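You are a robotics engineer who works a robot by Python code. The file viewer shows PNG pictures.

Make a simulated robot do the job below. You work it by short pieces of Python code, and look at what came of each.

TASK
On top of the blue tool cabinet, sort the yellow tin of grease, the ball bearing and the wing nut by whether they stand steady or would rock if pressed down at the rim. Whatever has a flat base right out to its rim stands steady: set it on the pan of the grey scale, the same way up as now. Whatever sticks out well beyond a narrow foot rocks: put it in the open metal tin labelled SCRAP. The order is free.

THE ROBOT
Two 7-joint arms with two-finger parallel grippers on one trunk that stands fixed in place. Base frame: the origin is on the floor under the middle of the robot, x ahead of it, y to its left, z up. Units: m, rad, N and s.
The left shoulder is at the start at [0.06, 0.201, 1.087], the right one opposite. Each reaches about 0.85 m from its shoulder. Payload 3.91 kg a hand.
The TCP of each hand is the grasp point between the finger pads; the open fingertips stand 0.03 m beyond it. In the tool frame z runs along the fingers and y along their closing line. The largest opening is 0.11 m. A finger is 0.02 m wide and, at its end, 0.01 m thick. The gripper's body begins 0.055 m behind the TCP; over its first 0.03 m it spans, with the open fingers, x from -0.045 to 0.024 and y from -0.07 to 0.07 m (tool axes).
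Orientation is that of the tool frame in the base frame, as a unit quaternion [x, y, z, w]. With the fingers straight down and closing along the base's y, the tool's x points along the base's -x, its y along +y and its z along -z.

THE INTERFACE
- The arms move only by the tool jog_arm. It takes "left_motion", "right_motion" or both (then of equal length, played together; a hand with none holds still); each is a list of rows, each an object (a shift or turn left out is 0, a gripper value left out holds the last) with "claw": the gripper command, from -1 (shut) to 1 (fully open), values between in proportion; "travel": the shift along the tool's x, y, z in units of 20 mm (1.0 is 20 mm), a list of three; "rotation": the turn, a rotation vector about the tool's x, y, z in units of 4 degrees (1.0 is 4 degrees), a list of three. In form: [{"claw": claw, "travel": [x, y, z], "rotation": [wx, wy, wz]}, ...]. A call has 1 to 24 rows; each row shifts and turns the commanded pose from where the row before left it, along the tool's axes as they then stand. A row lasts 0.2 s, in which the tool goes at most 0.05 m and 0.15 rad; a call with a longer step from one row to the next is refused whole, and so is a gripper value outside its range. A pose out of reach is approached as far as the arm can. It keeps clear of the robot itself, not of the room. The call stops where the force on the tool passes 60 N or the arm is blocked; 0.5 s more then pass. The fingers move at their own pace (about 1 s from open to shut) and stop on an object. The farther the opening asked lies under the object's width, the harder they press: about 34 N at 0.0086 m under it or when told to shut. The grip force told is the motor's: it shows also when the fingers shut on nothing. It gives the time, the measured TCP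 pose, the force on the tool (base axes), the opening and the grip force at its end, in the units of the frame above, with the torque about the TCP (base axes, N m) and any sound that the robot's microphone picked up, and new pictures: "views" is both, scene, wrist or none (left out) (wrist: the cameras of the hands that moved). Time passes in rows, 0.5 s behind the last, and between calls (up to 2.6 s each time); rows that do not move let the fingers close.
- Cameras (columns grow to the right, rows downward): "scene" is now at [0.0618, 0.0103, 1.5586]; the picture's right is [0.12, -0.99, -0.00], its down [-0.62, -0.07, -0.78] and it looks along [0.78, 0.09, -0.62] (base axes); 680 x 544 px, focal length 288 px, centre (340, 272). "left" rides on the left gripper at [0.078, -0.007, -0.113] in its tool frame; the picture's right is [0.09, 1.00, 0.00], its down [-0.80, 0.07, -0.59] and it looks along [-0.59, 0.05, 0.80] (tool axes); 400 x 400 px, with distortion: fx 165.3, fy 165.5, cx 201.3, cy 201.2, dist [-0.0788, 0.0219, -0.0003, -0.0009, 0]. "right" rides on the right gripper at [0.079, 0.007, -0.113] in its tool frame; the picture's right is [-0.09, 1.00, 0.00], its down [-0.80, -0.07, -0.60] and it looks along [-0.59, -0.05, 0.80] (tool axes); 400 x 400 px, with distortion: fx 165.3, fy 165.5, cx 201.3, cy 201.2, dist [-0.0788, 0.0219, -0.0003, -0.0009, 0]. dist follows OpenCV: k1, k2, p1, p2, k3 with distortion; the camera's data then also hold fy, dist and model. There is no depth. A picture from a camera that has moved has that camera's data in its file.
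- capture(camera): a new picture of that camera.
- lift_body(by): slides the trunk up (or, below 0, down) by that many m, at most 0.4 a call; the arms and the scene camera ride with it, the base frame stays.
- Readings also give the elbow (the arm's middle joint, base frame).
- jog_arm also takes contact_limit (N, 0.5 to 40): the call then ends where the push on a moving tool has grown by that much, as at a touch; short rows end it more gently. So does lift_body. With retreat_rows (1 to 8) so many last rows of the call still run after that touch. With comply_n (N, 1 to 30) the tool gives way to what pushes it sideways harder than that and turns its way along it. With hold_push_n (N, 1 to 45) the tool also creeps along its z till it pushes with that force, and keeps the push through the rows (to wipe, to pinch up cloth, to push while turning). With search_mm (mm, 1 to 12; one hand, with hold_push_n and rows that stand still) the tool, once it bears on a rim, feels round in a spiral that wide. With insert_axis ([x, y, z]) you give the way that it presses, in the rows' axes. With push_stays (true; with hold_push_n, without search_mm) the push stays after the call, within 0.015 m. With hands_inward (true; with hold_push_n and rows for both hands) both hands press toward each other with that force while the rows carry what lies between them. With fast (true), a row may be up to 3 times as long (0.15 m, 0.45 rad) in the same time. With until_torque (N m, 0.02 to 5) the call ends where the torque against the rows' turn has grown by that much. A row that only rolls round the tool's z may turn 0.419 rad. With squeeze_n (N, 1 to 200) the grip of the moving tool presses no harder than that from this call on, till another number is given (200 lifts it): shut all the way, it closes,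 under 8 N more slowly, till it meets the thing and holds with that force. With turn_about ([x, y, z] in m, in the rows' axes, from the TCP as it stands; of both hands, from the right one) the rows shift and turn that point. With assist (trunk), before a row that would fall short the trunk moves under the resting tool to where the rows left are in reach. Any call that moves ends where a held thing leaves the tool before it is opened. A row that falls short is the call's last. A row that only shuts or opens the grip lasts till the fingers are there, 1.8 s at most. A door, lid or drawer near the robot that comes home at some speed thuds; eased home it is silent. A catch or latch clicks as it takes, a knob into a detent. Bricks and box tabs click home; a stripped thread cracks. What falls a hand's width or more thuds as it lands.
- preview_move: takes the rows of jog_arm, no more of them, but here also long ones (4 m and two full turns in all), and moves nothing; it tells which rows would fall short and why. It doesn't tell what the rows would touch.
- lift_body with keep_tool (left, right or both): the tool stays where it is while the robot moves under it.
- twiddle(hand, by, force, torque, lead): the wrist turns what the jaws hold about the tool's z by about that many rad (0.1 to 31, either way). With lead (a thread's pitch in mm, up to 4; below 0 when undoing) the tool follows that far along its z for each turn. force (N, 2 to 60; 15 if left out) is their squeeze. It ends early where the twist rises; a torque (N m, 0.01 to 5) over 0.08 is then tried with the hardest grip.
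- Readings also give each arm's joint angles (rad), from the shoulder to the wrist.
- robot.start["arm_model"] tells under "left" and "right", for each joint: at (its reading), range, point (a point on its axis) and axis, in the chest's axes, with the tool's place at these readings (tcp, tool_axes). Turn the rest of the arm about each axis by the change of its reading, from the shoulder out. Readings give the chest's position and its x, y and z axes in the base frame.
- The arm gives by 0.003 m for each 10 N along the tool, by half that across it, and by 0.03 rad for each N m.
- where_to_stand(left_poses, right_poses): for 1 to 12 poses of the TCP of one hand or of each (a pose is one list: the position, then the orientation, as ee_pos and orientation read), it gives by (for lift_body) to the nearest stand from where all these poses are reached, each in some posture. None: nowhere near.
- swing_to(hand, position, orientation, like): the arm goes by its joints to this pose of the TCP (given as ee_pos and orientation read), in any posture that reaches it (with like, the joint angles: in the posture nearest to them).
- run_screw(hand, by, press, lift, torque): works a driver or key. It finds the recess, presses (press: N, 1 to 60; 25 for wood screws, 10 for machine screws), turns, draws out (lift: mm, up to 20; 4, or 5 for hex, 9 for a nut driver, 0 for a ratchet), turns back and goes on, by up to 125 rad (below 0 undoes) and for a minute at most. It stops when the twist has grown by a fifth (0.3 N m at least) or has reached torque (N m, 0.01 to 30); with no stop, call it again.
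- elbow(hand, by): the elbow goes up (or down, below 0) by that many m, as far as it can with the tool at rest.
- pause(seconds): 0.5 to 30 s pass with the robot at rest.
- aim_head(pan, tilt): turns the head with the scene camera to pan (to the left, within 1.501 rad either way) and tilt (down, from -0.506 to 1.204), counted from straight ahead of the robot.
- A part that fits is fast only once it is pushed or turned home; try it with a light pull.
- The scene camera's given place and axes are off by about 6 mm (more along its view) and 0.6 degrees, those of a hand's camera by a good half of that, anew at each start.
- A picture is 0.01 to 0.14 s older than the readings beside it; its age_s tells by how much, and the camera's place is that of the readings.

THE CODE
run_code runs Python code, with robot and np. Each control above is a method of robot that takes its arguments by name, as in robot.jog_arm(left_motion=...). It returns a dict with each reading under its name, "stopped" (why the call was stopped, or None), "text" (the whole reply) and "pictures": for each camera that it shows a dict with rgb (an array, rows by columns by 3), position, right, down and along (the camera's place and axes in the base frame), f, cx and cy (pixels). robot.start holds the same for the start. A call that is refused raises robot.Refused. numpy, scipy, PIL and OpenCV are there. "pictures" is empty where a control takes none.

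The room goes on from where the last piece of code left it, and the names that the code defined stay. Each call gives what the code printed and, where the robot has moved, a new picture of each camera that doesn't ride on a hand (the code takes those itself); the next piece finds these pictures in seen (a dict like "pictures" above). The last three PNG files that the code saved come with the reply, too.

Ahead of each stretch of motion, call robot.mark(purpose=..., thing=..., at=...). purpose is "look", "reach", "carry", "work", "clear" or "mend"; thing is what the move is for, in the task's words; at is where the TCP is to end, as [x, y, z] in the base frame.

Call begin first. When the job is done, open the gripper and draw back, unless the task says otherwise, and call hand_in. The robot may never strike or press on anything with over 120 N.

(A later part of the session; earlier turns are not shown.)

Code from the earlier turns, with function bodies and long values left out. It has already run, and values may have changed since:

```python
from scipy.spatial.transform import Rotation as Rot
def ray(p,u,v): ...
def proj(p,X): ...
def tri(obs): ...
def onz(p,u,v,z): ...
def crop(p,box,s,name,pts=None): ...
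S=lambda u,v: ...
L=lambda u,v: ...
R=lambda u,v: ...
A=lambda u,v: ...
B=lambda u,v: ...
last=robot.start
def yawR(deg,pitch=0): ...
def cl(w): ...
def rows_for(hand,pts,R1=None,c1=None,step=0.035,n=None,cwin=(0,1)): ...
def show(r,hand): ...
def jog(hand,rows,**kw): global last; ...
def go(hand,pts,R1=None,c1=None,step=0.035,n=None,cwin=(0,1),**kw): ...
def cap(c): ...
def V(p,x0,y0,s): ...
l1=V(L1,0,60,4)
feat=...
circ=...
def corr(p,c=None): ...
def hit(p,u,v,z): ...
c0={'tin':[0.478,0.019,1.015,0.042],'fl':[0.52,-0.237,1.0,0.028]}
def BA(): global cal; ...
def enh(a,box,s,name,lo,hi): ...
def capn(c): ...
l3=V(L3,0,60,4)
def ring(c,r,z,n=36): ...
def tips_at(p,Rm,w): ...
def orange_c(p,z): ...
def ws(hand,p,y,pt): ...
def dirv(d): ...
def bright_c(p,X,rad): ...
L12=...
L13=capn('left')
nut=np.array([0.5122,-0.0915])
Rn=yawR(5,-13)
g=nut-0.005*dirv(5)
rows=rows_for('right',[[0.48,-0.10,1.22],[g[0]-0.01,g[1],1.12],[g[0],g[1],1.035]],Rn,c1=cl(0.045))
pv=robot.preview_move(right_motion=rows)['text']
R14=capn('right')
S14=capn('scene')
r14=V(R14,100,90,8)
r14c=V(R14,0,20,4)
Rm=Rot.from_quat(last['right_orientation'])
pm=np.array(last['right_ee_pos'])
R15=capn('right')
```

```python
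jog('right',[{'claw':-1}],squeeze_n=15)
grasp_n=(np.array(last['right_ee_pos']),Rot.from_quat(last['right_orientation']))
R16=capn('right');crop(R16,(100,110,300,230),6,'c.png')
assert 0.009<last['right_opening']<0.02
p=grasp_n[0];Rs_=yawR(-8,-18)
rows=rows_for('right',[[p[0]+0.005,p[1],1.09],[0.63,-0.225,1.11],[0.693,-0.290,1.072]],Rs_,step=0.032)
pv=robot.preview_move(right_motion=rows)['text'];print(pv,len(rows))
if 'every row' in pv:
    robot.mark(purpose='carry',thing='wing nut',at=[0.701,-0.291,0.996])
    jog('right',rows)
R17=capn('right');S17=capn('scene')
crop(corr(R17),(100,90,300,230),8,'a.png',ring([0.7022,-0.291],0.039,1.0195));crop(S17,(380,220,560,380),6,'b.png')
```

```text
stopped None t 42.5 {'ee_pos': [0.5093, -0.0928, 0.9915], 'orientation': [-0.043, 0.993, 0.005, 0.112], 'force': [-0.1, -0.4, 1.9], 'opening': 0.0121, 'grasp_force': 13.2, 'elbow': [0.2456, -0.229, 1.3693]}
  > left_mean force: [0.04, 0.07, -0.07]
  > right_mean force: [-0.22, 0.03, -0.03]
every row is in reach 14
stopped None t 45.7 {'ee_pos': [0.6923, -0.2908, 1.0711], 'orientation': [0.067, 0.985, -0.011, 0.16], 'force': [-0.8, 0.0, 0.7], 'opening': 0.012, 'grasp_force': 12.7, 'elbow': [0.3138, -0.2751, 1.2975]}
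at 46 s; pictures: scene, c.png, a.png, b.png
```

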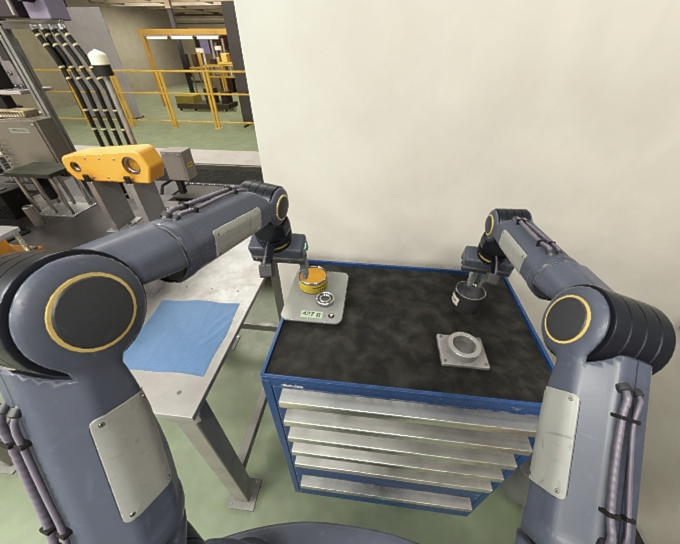

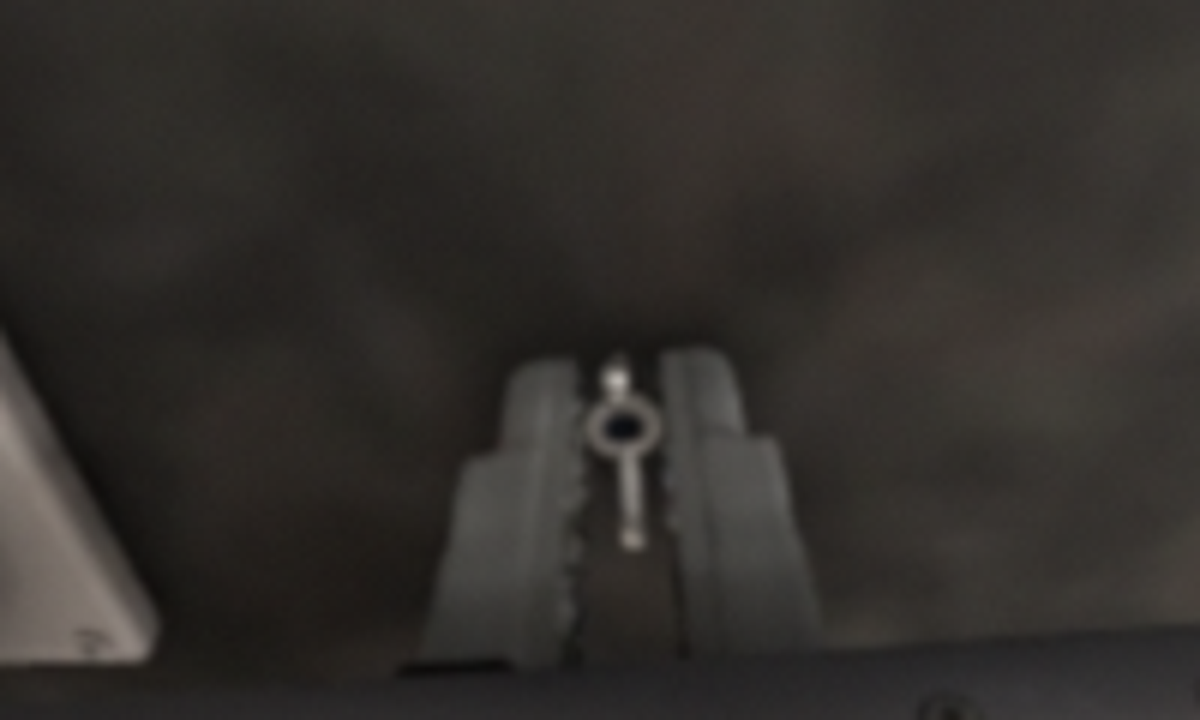

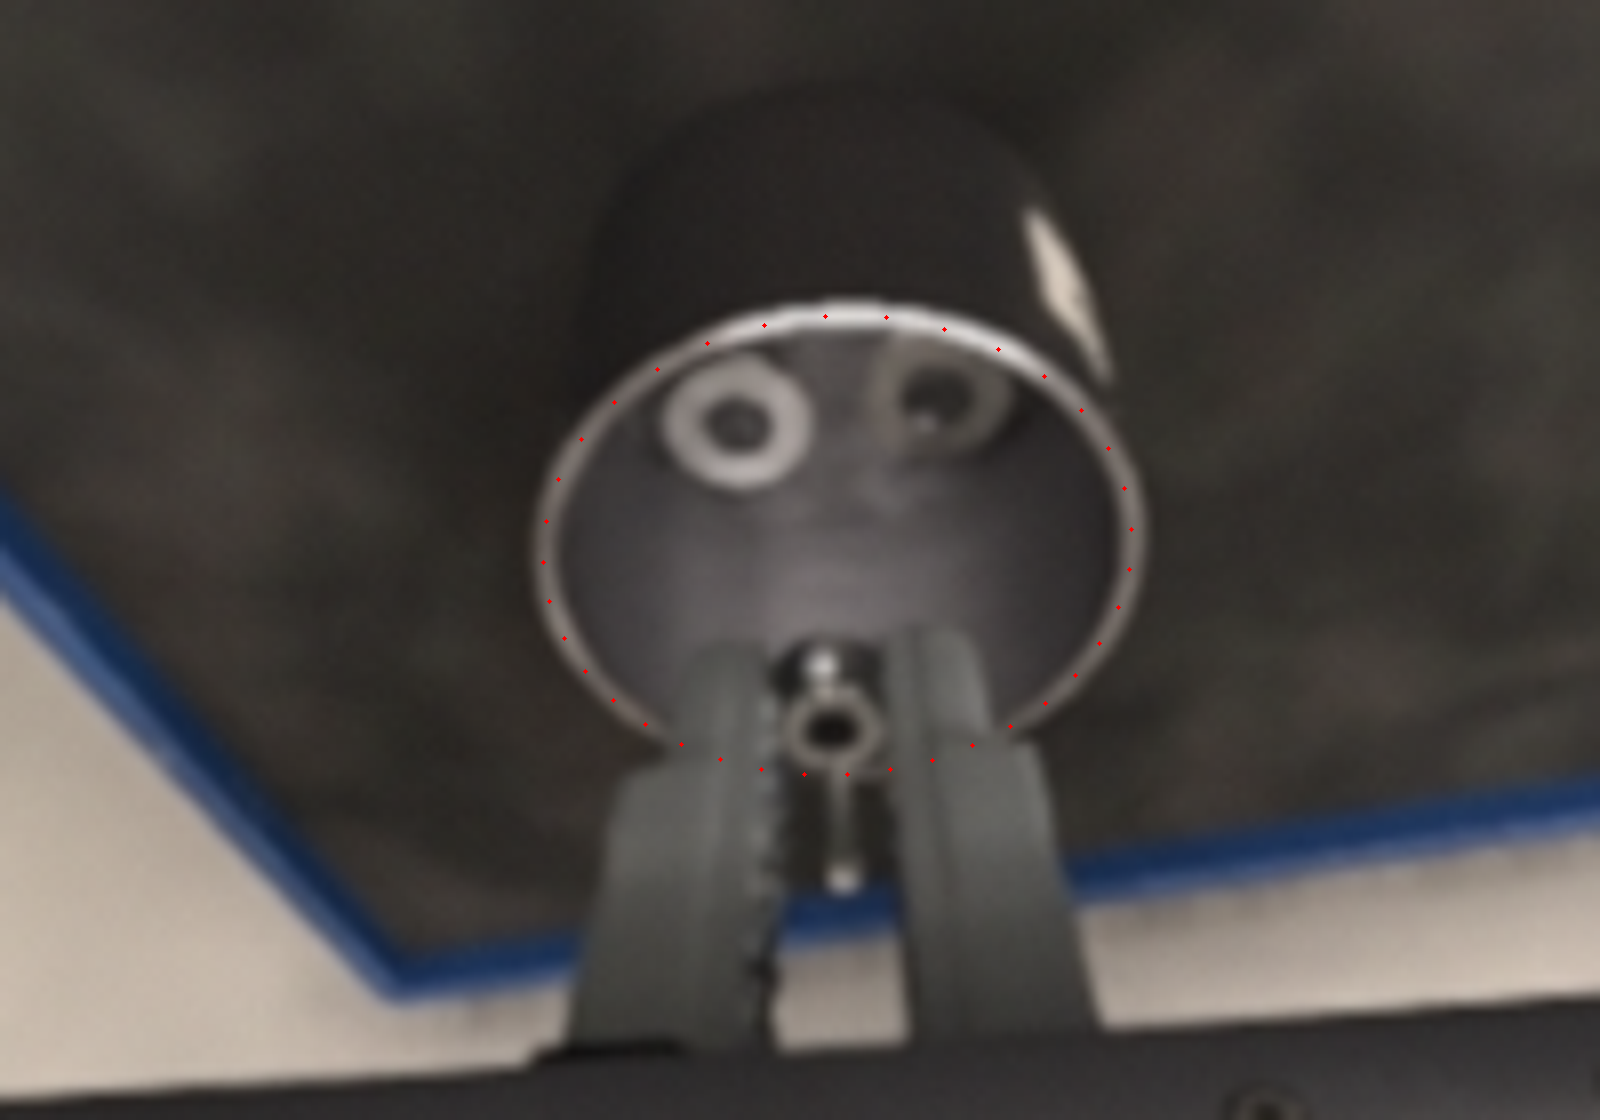

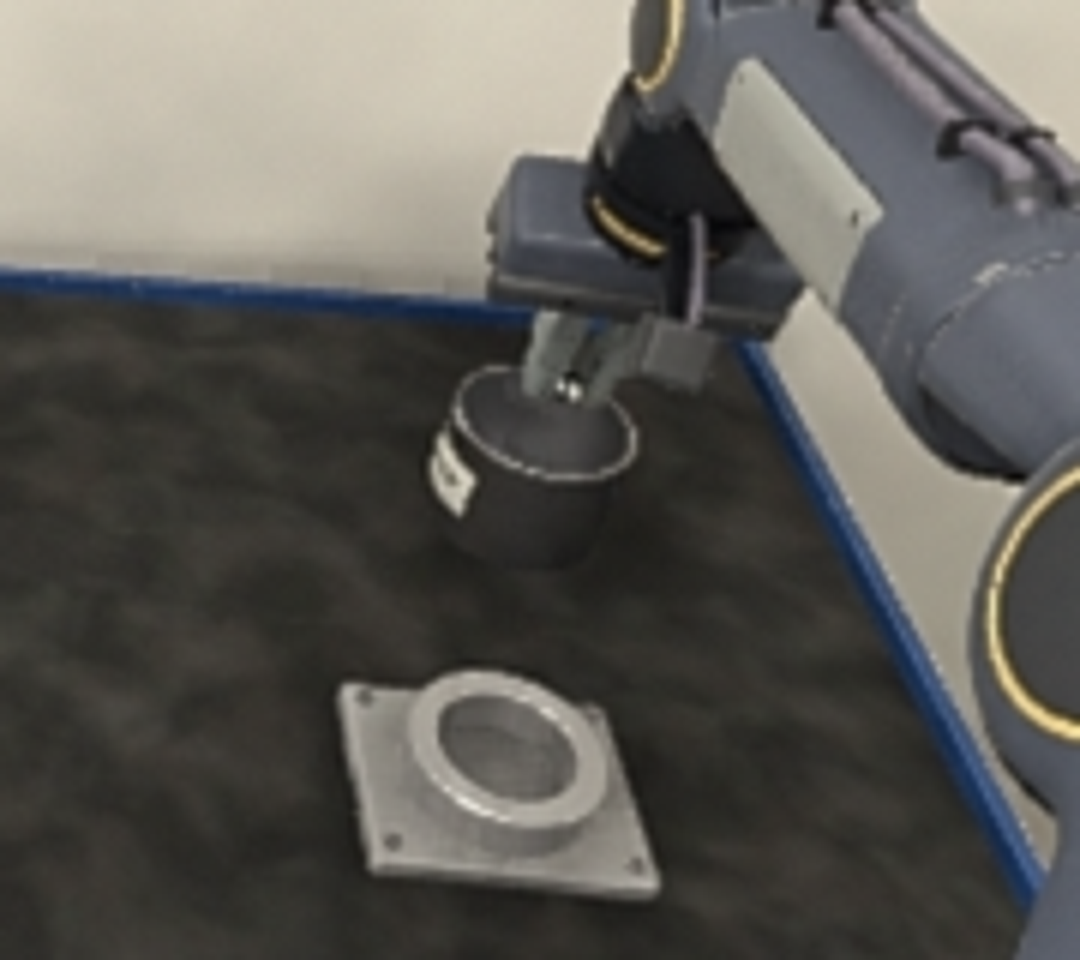

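```python
rows=rows_for('right',[[0.700,-0.2907,0.994]],yawR(-8,-15),n=10)
pv=robot.preview_move(right_motion=rows)['text'];print(pv)
if 'every row' in pv:
    robot.mark(purpose='carry',thing='wing nut',at=[0.700,-0.291,0.998])
    jog('right',rows,contact_limit=2.5)
R18=capn('right');S18=capn('scene')
crop(R18,(100,90,300,250),7,'a.png');crop(S18,(380,220,560,380),6,'b.png')
```

```text
every row is in reach
stopped stopped in row 10 (right hand): the force on the tool changed by as much as was asked; the commanded pose now lies on the row's line, as far along as the tool got t 49.6 {'ee_pos': [0.7015, -0.2895, 0.9981], 'orientation': [0.073, 0.989, -0.009, 0.128], 'force': [-0.3, 1.3, 1.0], 'opening': 0.012, 'grasp_force': 12.4, 'elbow': [0.3368, -0.2751, 1.2619]}
at 50 s; pictures: scene, a.png, b.png
```

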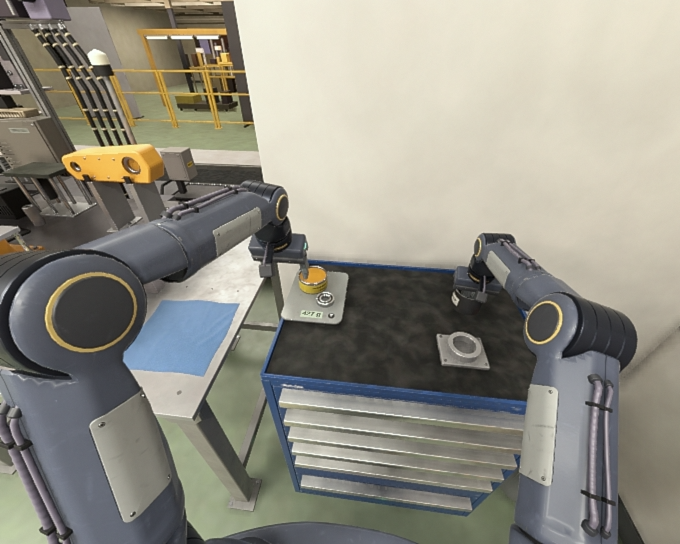

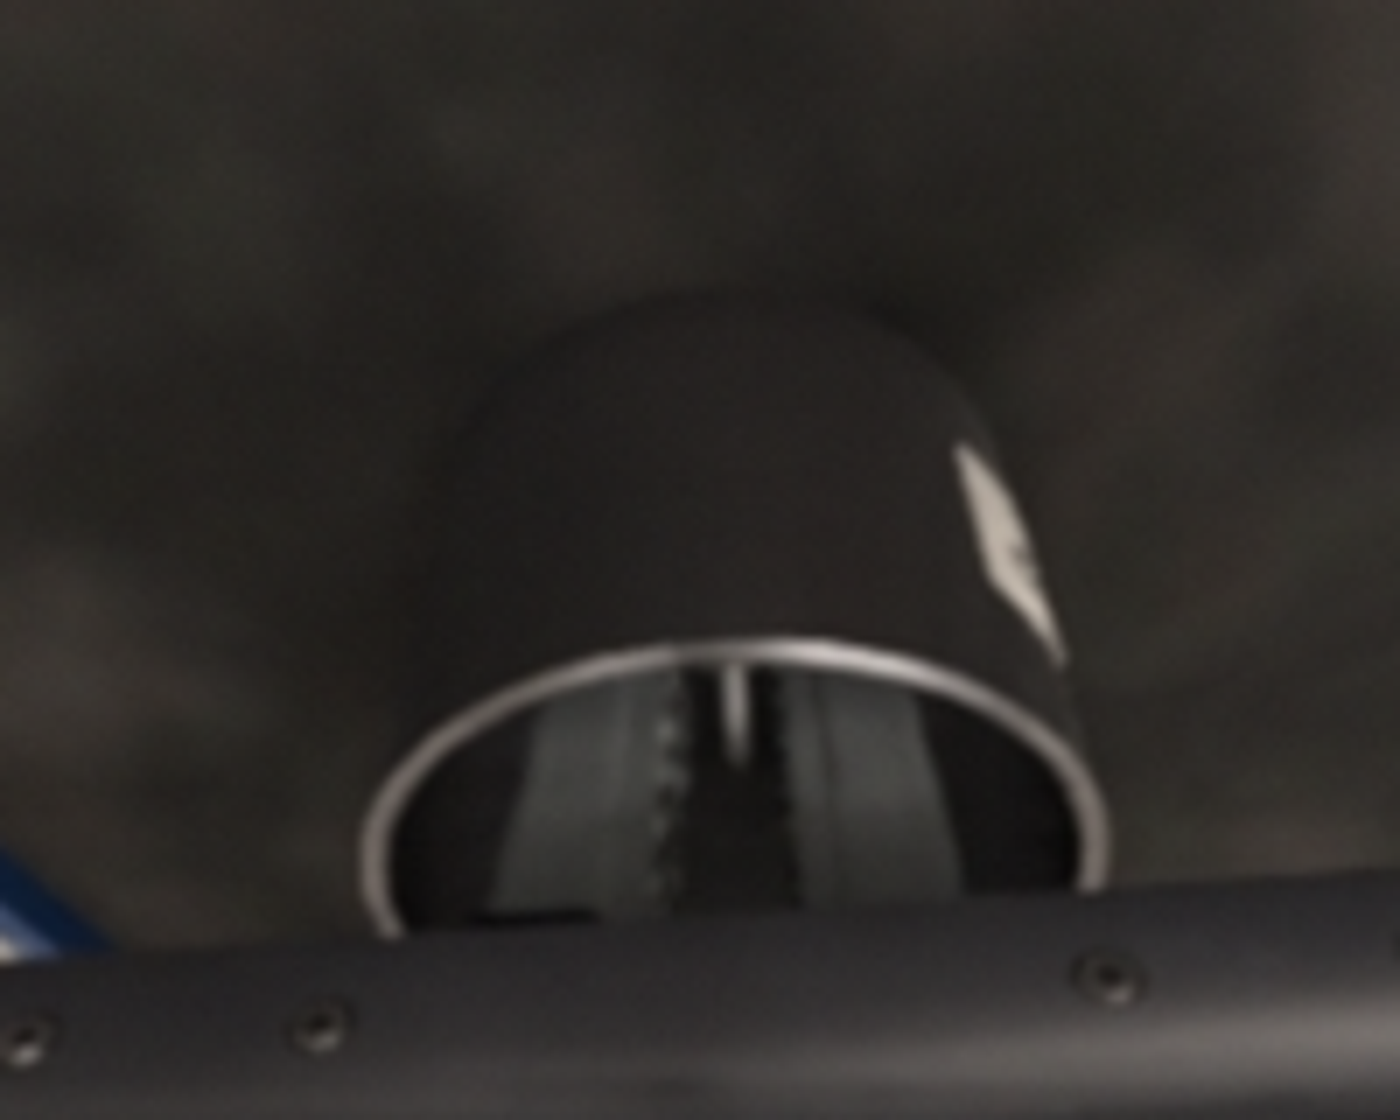

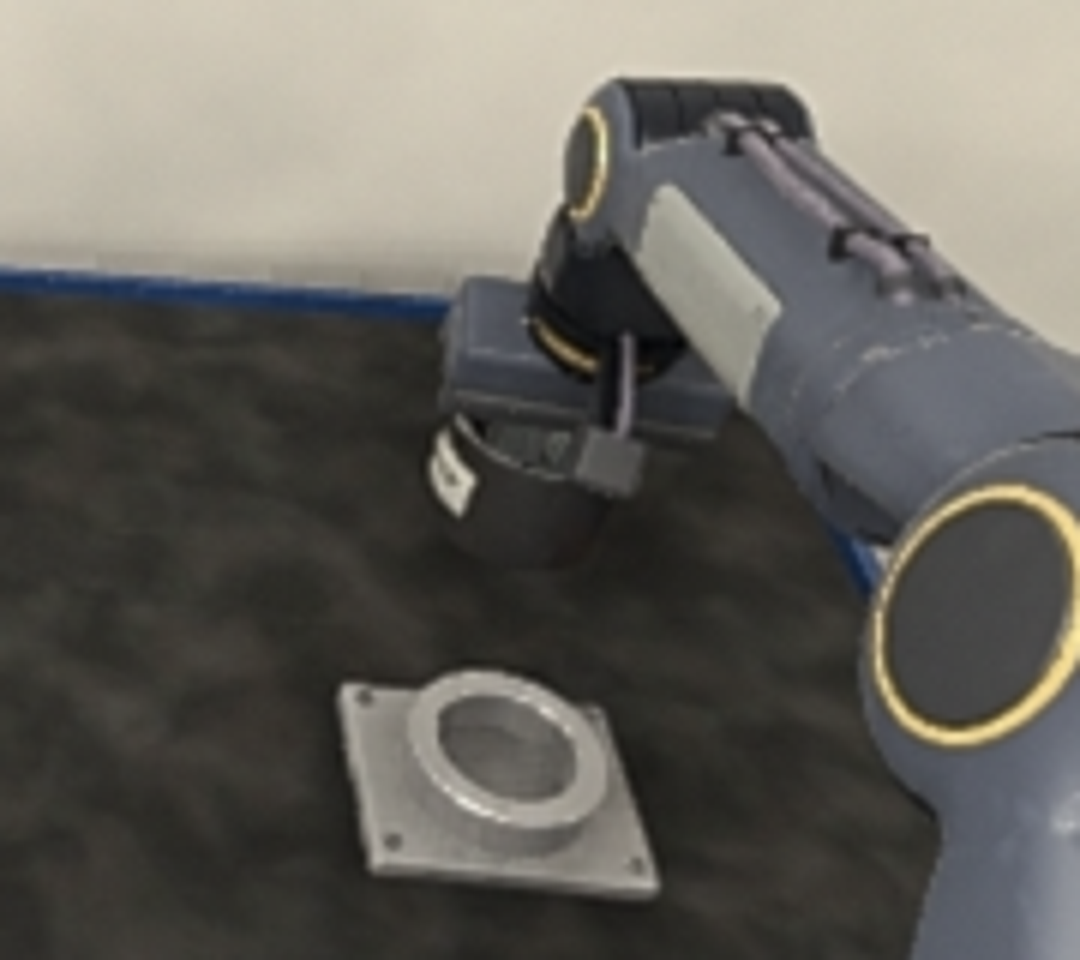

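```python
robot.mark(purpose='clear',thing='wing nut',at=[0.695,-0.290,1.09])
jog('right',[{'claw':cl(0.023)}])
assert last['right_opening']>0.018
rows=rows_for('right',[[0.700,-0.2903,1.05],[0.695,-0.290,1.09]],yawR(-8,-20),step=0.02)
pv=robot.preview_move(right_motion=rows)['text'];print(pv)
if 'every row' in pv: jog('right',rows)
R19=capn('right');S19=capn('scene')
crop(corr(R19),(120,80,280,220),8,'a.png',ring([0.7022,-0.291],0.039,1.0195));crop(S19,(240,220,600,440),4,'b.png')
```

```text
stopped None t 50.3 {'ee_pos': [0.6984, -0.2884, 0.9981], 'orientation': [0.073, 0.989, -0.009, 0.127], 'force': [0.8, -0.3, -0.2], 'opening': 0.0229, 'grasp_force': 0.0, 'elbow': [0.3368, -0.2751, 1.2619]}
  > left_mean force: [-0.09, -0.17, 0.1]
  > right_mean force: [-0.33, -0.13, 0.02]
every row is in reach
stopped None t 52.3 {'ee_pos': [0.6959, -0.292, 1.0903], 'orientation': [0.064, 0.983, -0.01, 0.175], 'force': [-0.1, 0.6, 0.0], 'opening': 0.0229, 'grasp_force': 0.1, 'elbow': [0.3114, -0.2728, 1.3029]}
at 52 s; pictures: scene, a.png, b.png
```

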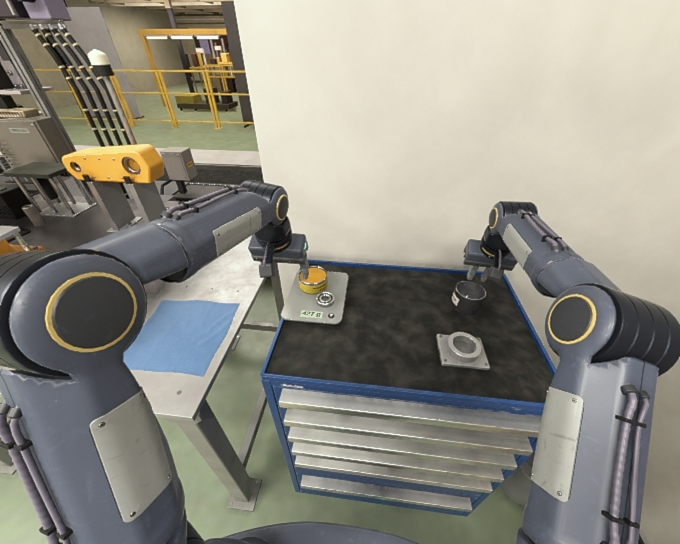

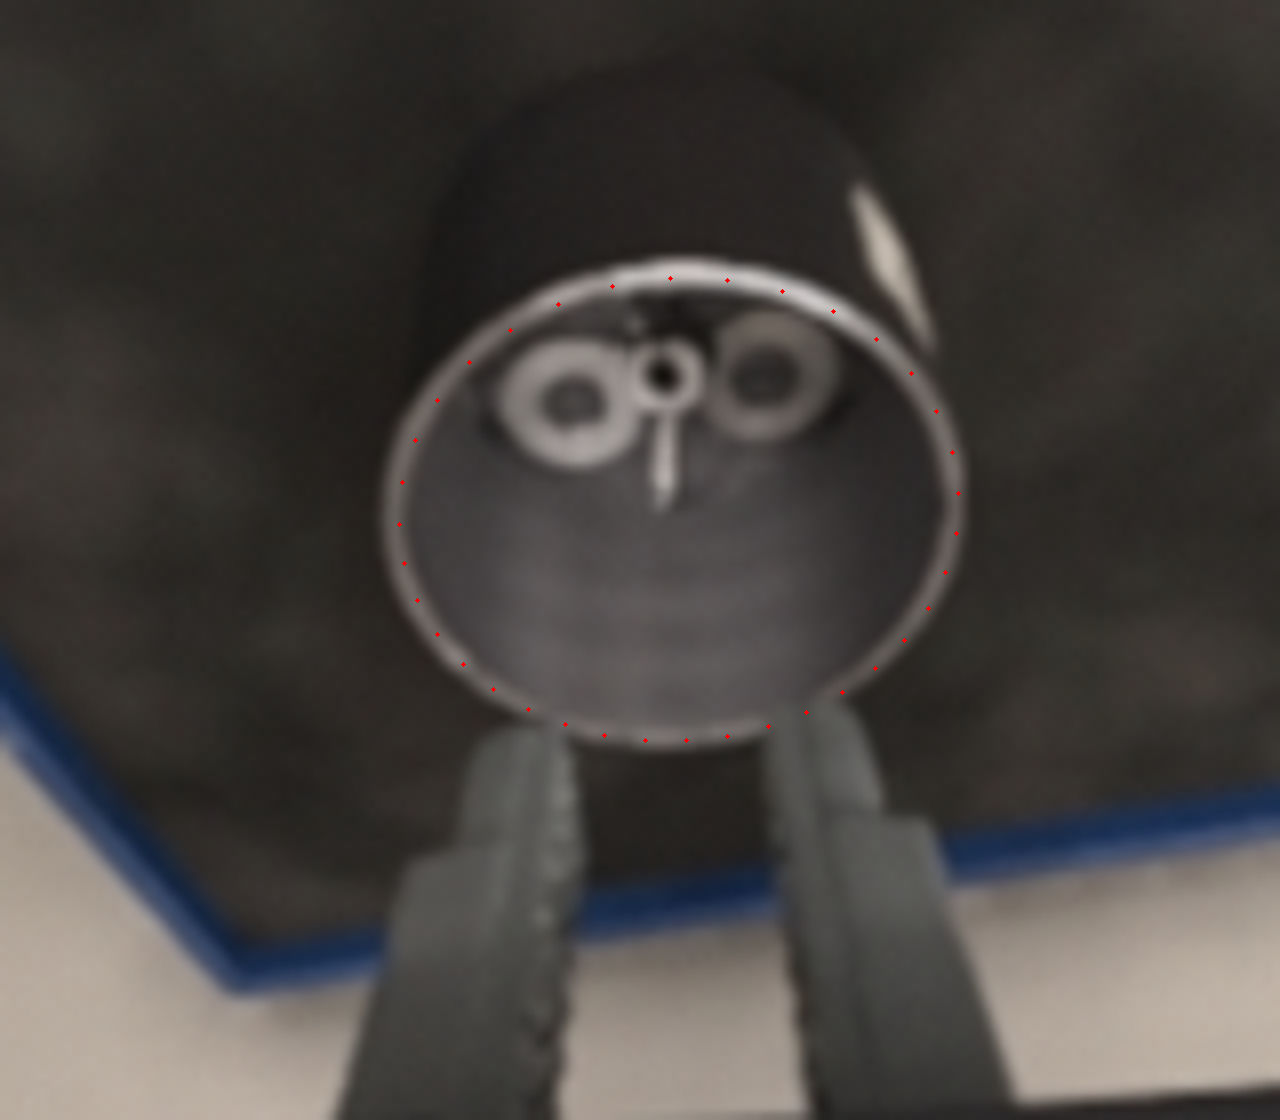

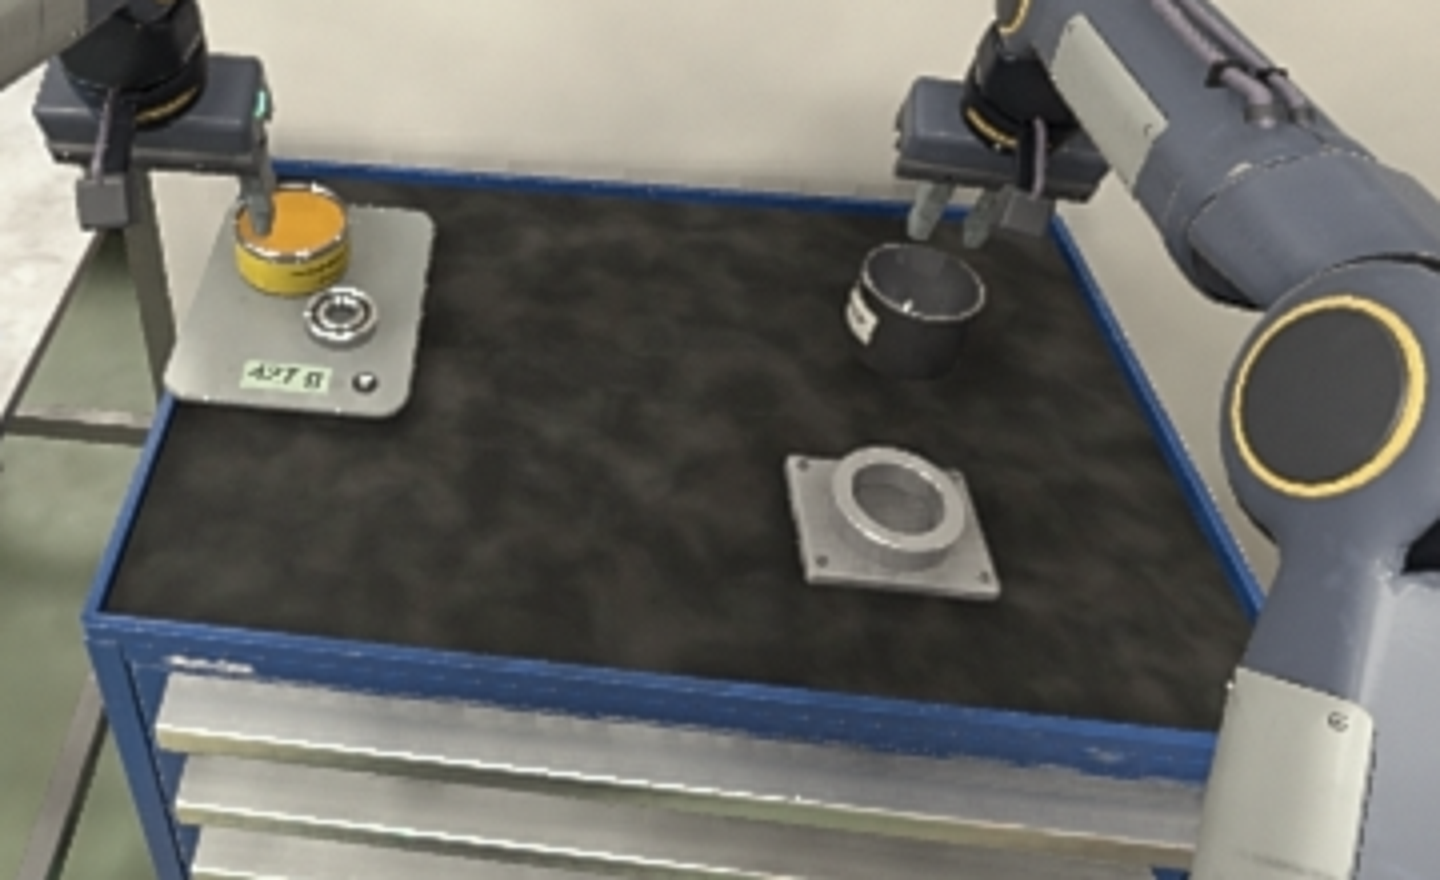

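```python
rows=rows_for('right',[[0.66,-0.285,1.14],[0.58,-0.275,1.17]],None,c1=1.0)
pv=robot.preview_move(right_motion=rows)['text'];print(pv)
if 'every row' in pv:
    robot.mark(purpose='clear',thing='wing nut',at=[0.58,-0.275,1.17])
    jog('right',rows)
crop(capn('left'),(80,60,280,220),6,'a.png');crop(capn('scene'),(240,220,600,440),4,'b.png')
```

```text
every row is in reach
stopped None t 54.0 {'ee_pos': [0.5803, -0.2747, 1.1696], 'orientation': [0.064, 0.982, -0.011, 0.177], 'force': [0.0, 0.7, 0.4], 'opening': 0.1101, 'grasp_force': 0.0, 'elbow': [0.1941, -0.2889, 1.387]}
at 54 s; pictures: scene, a.png, b.png
```

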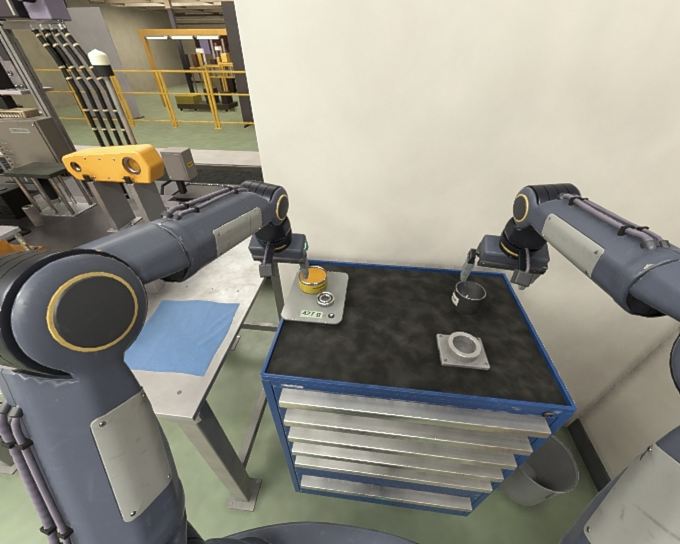

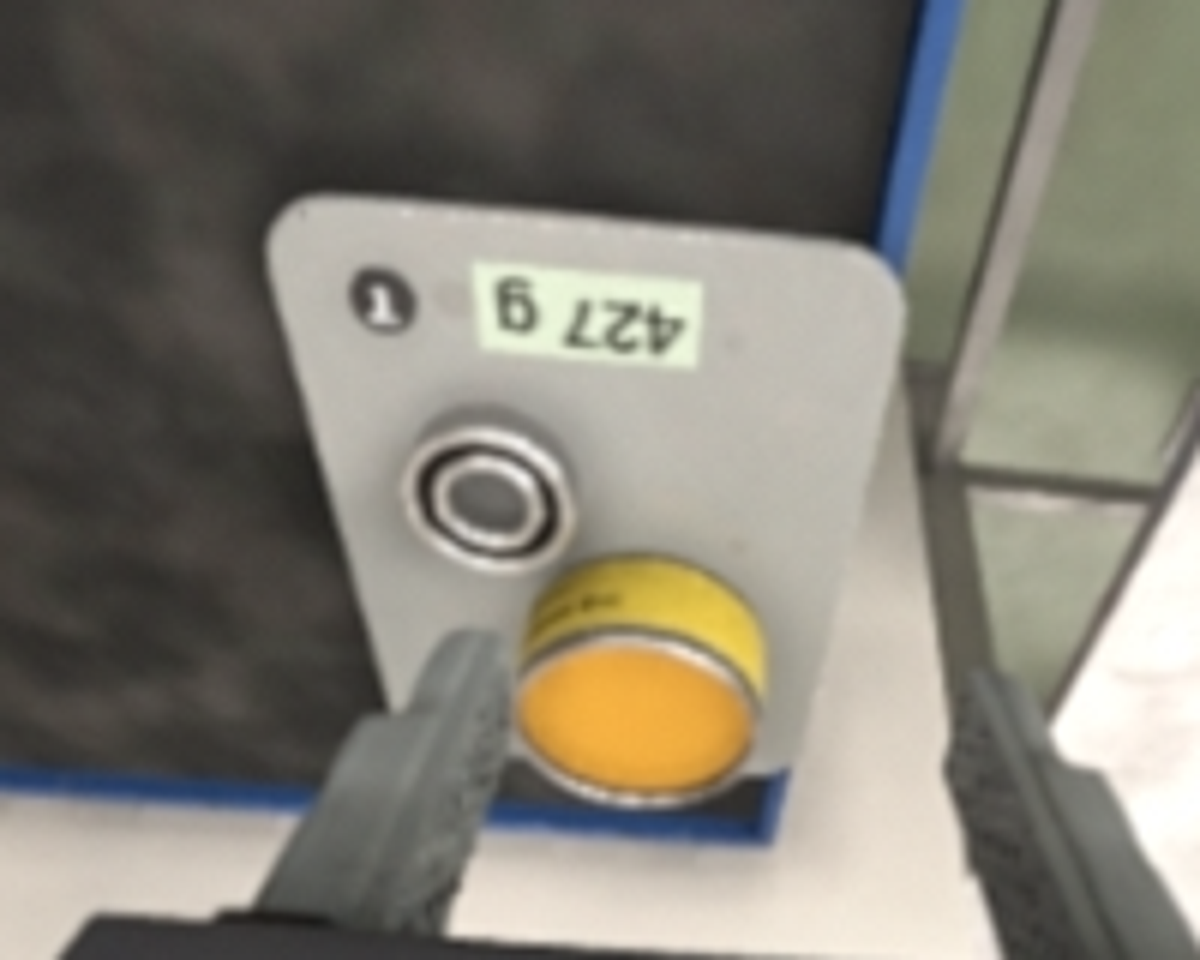

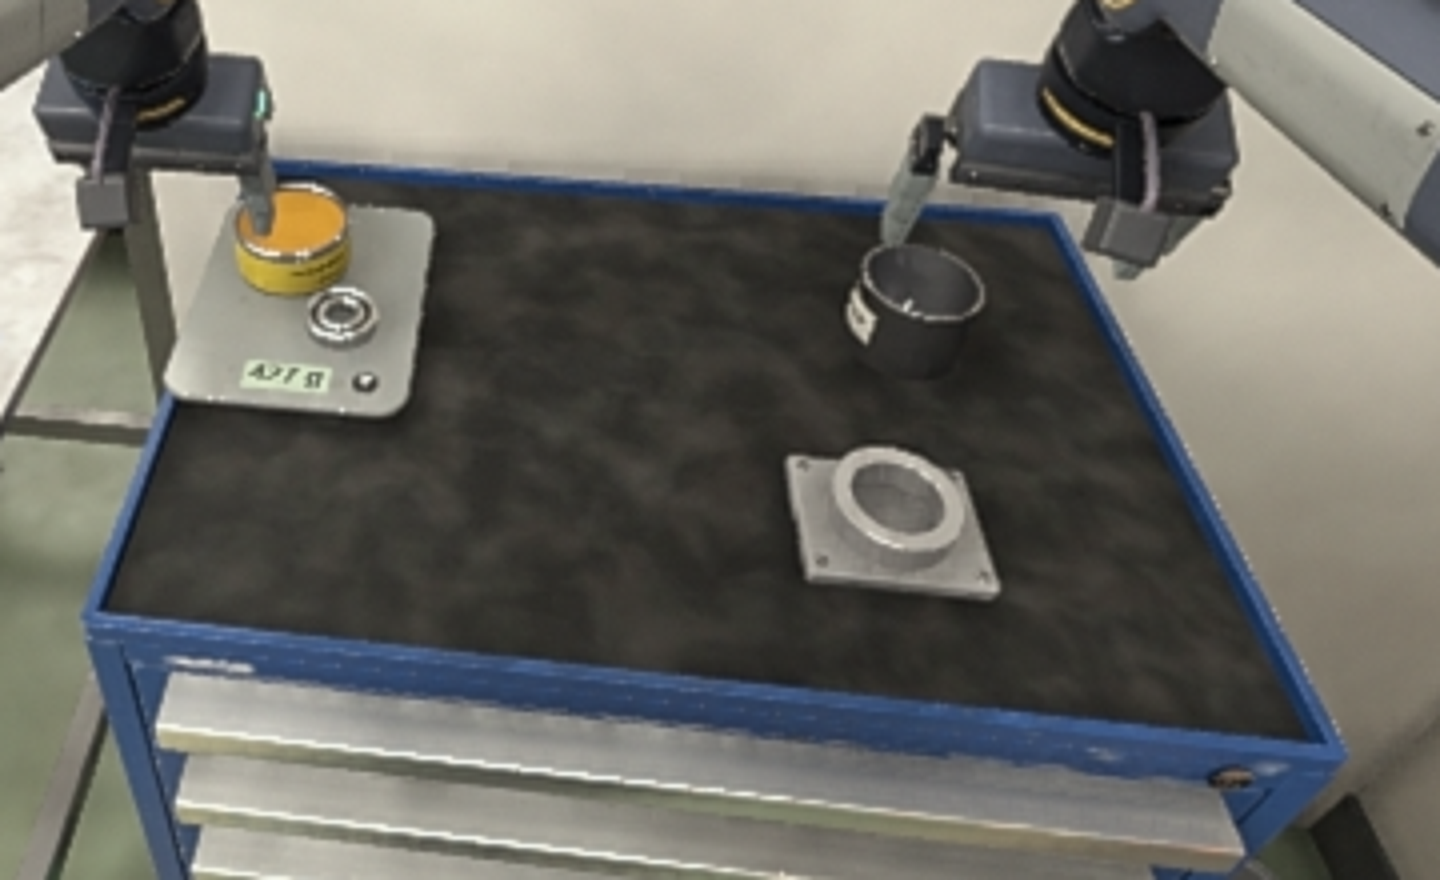

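Request:
hand_in()

```text
Handed in.
```

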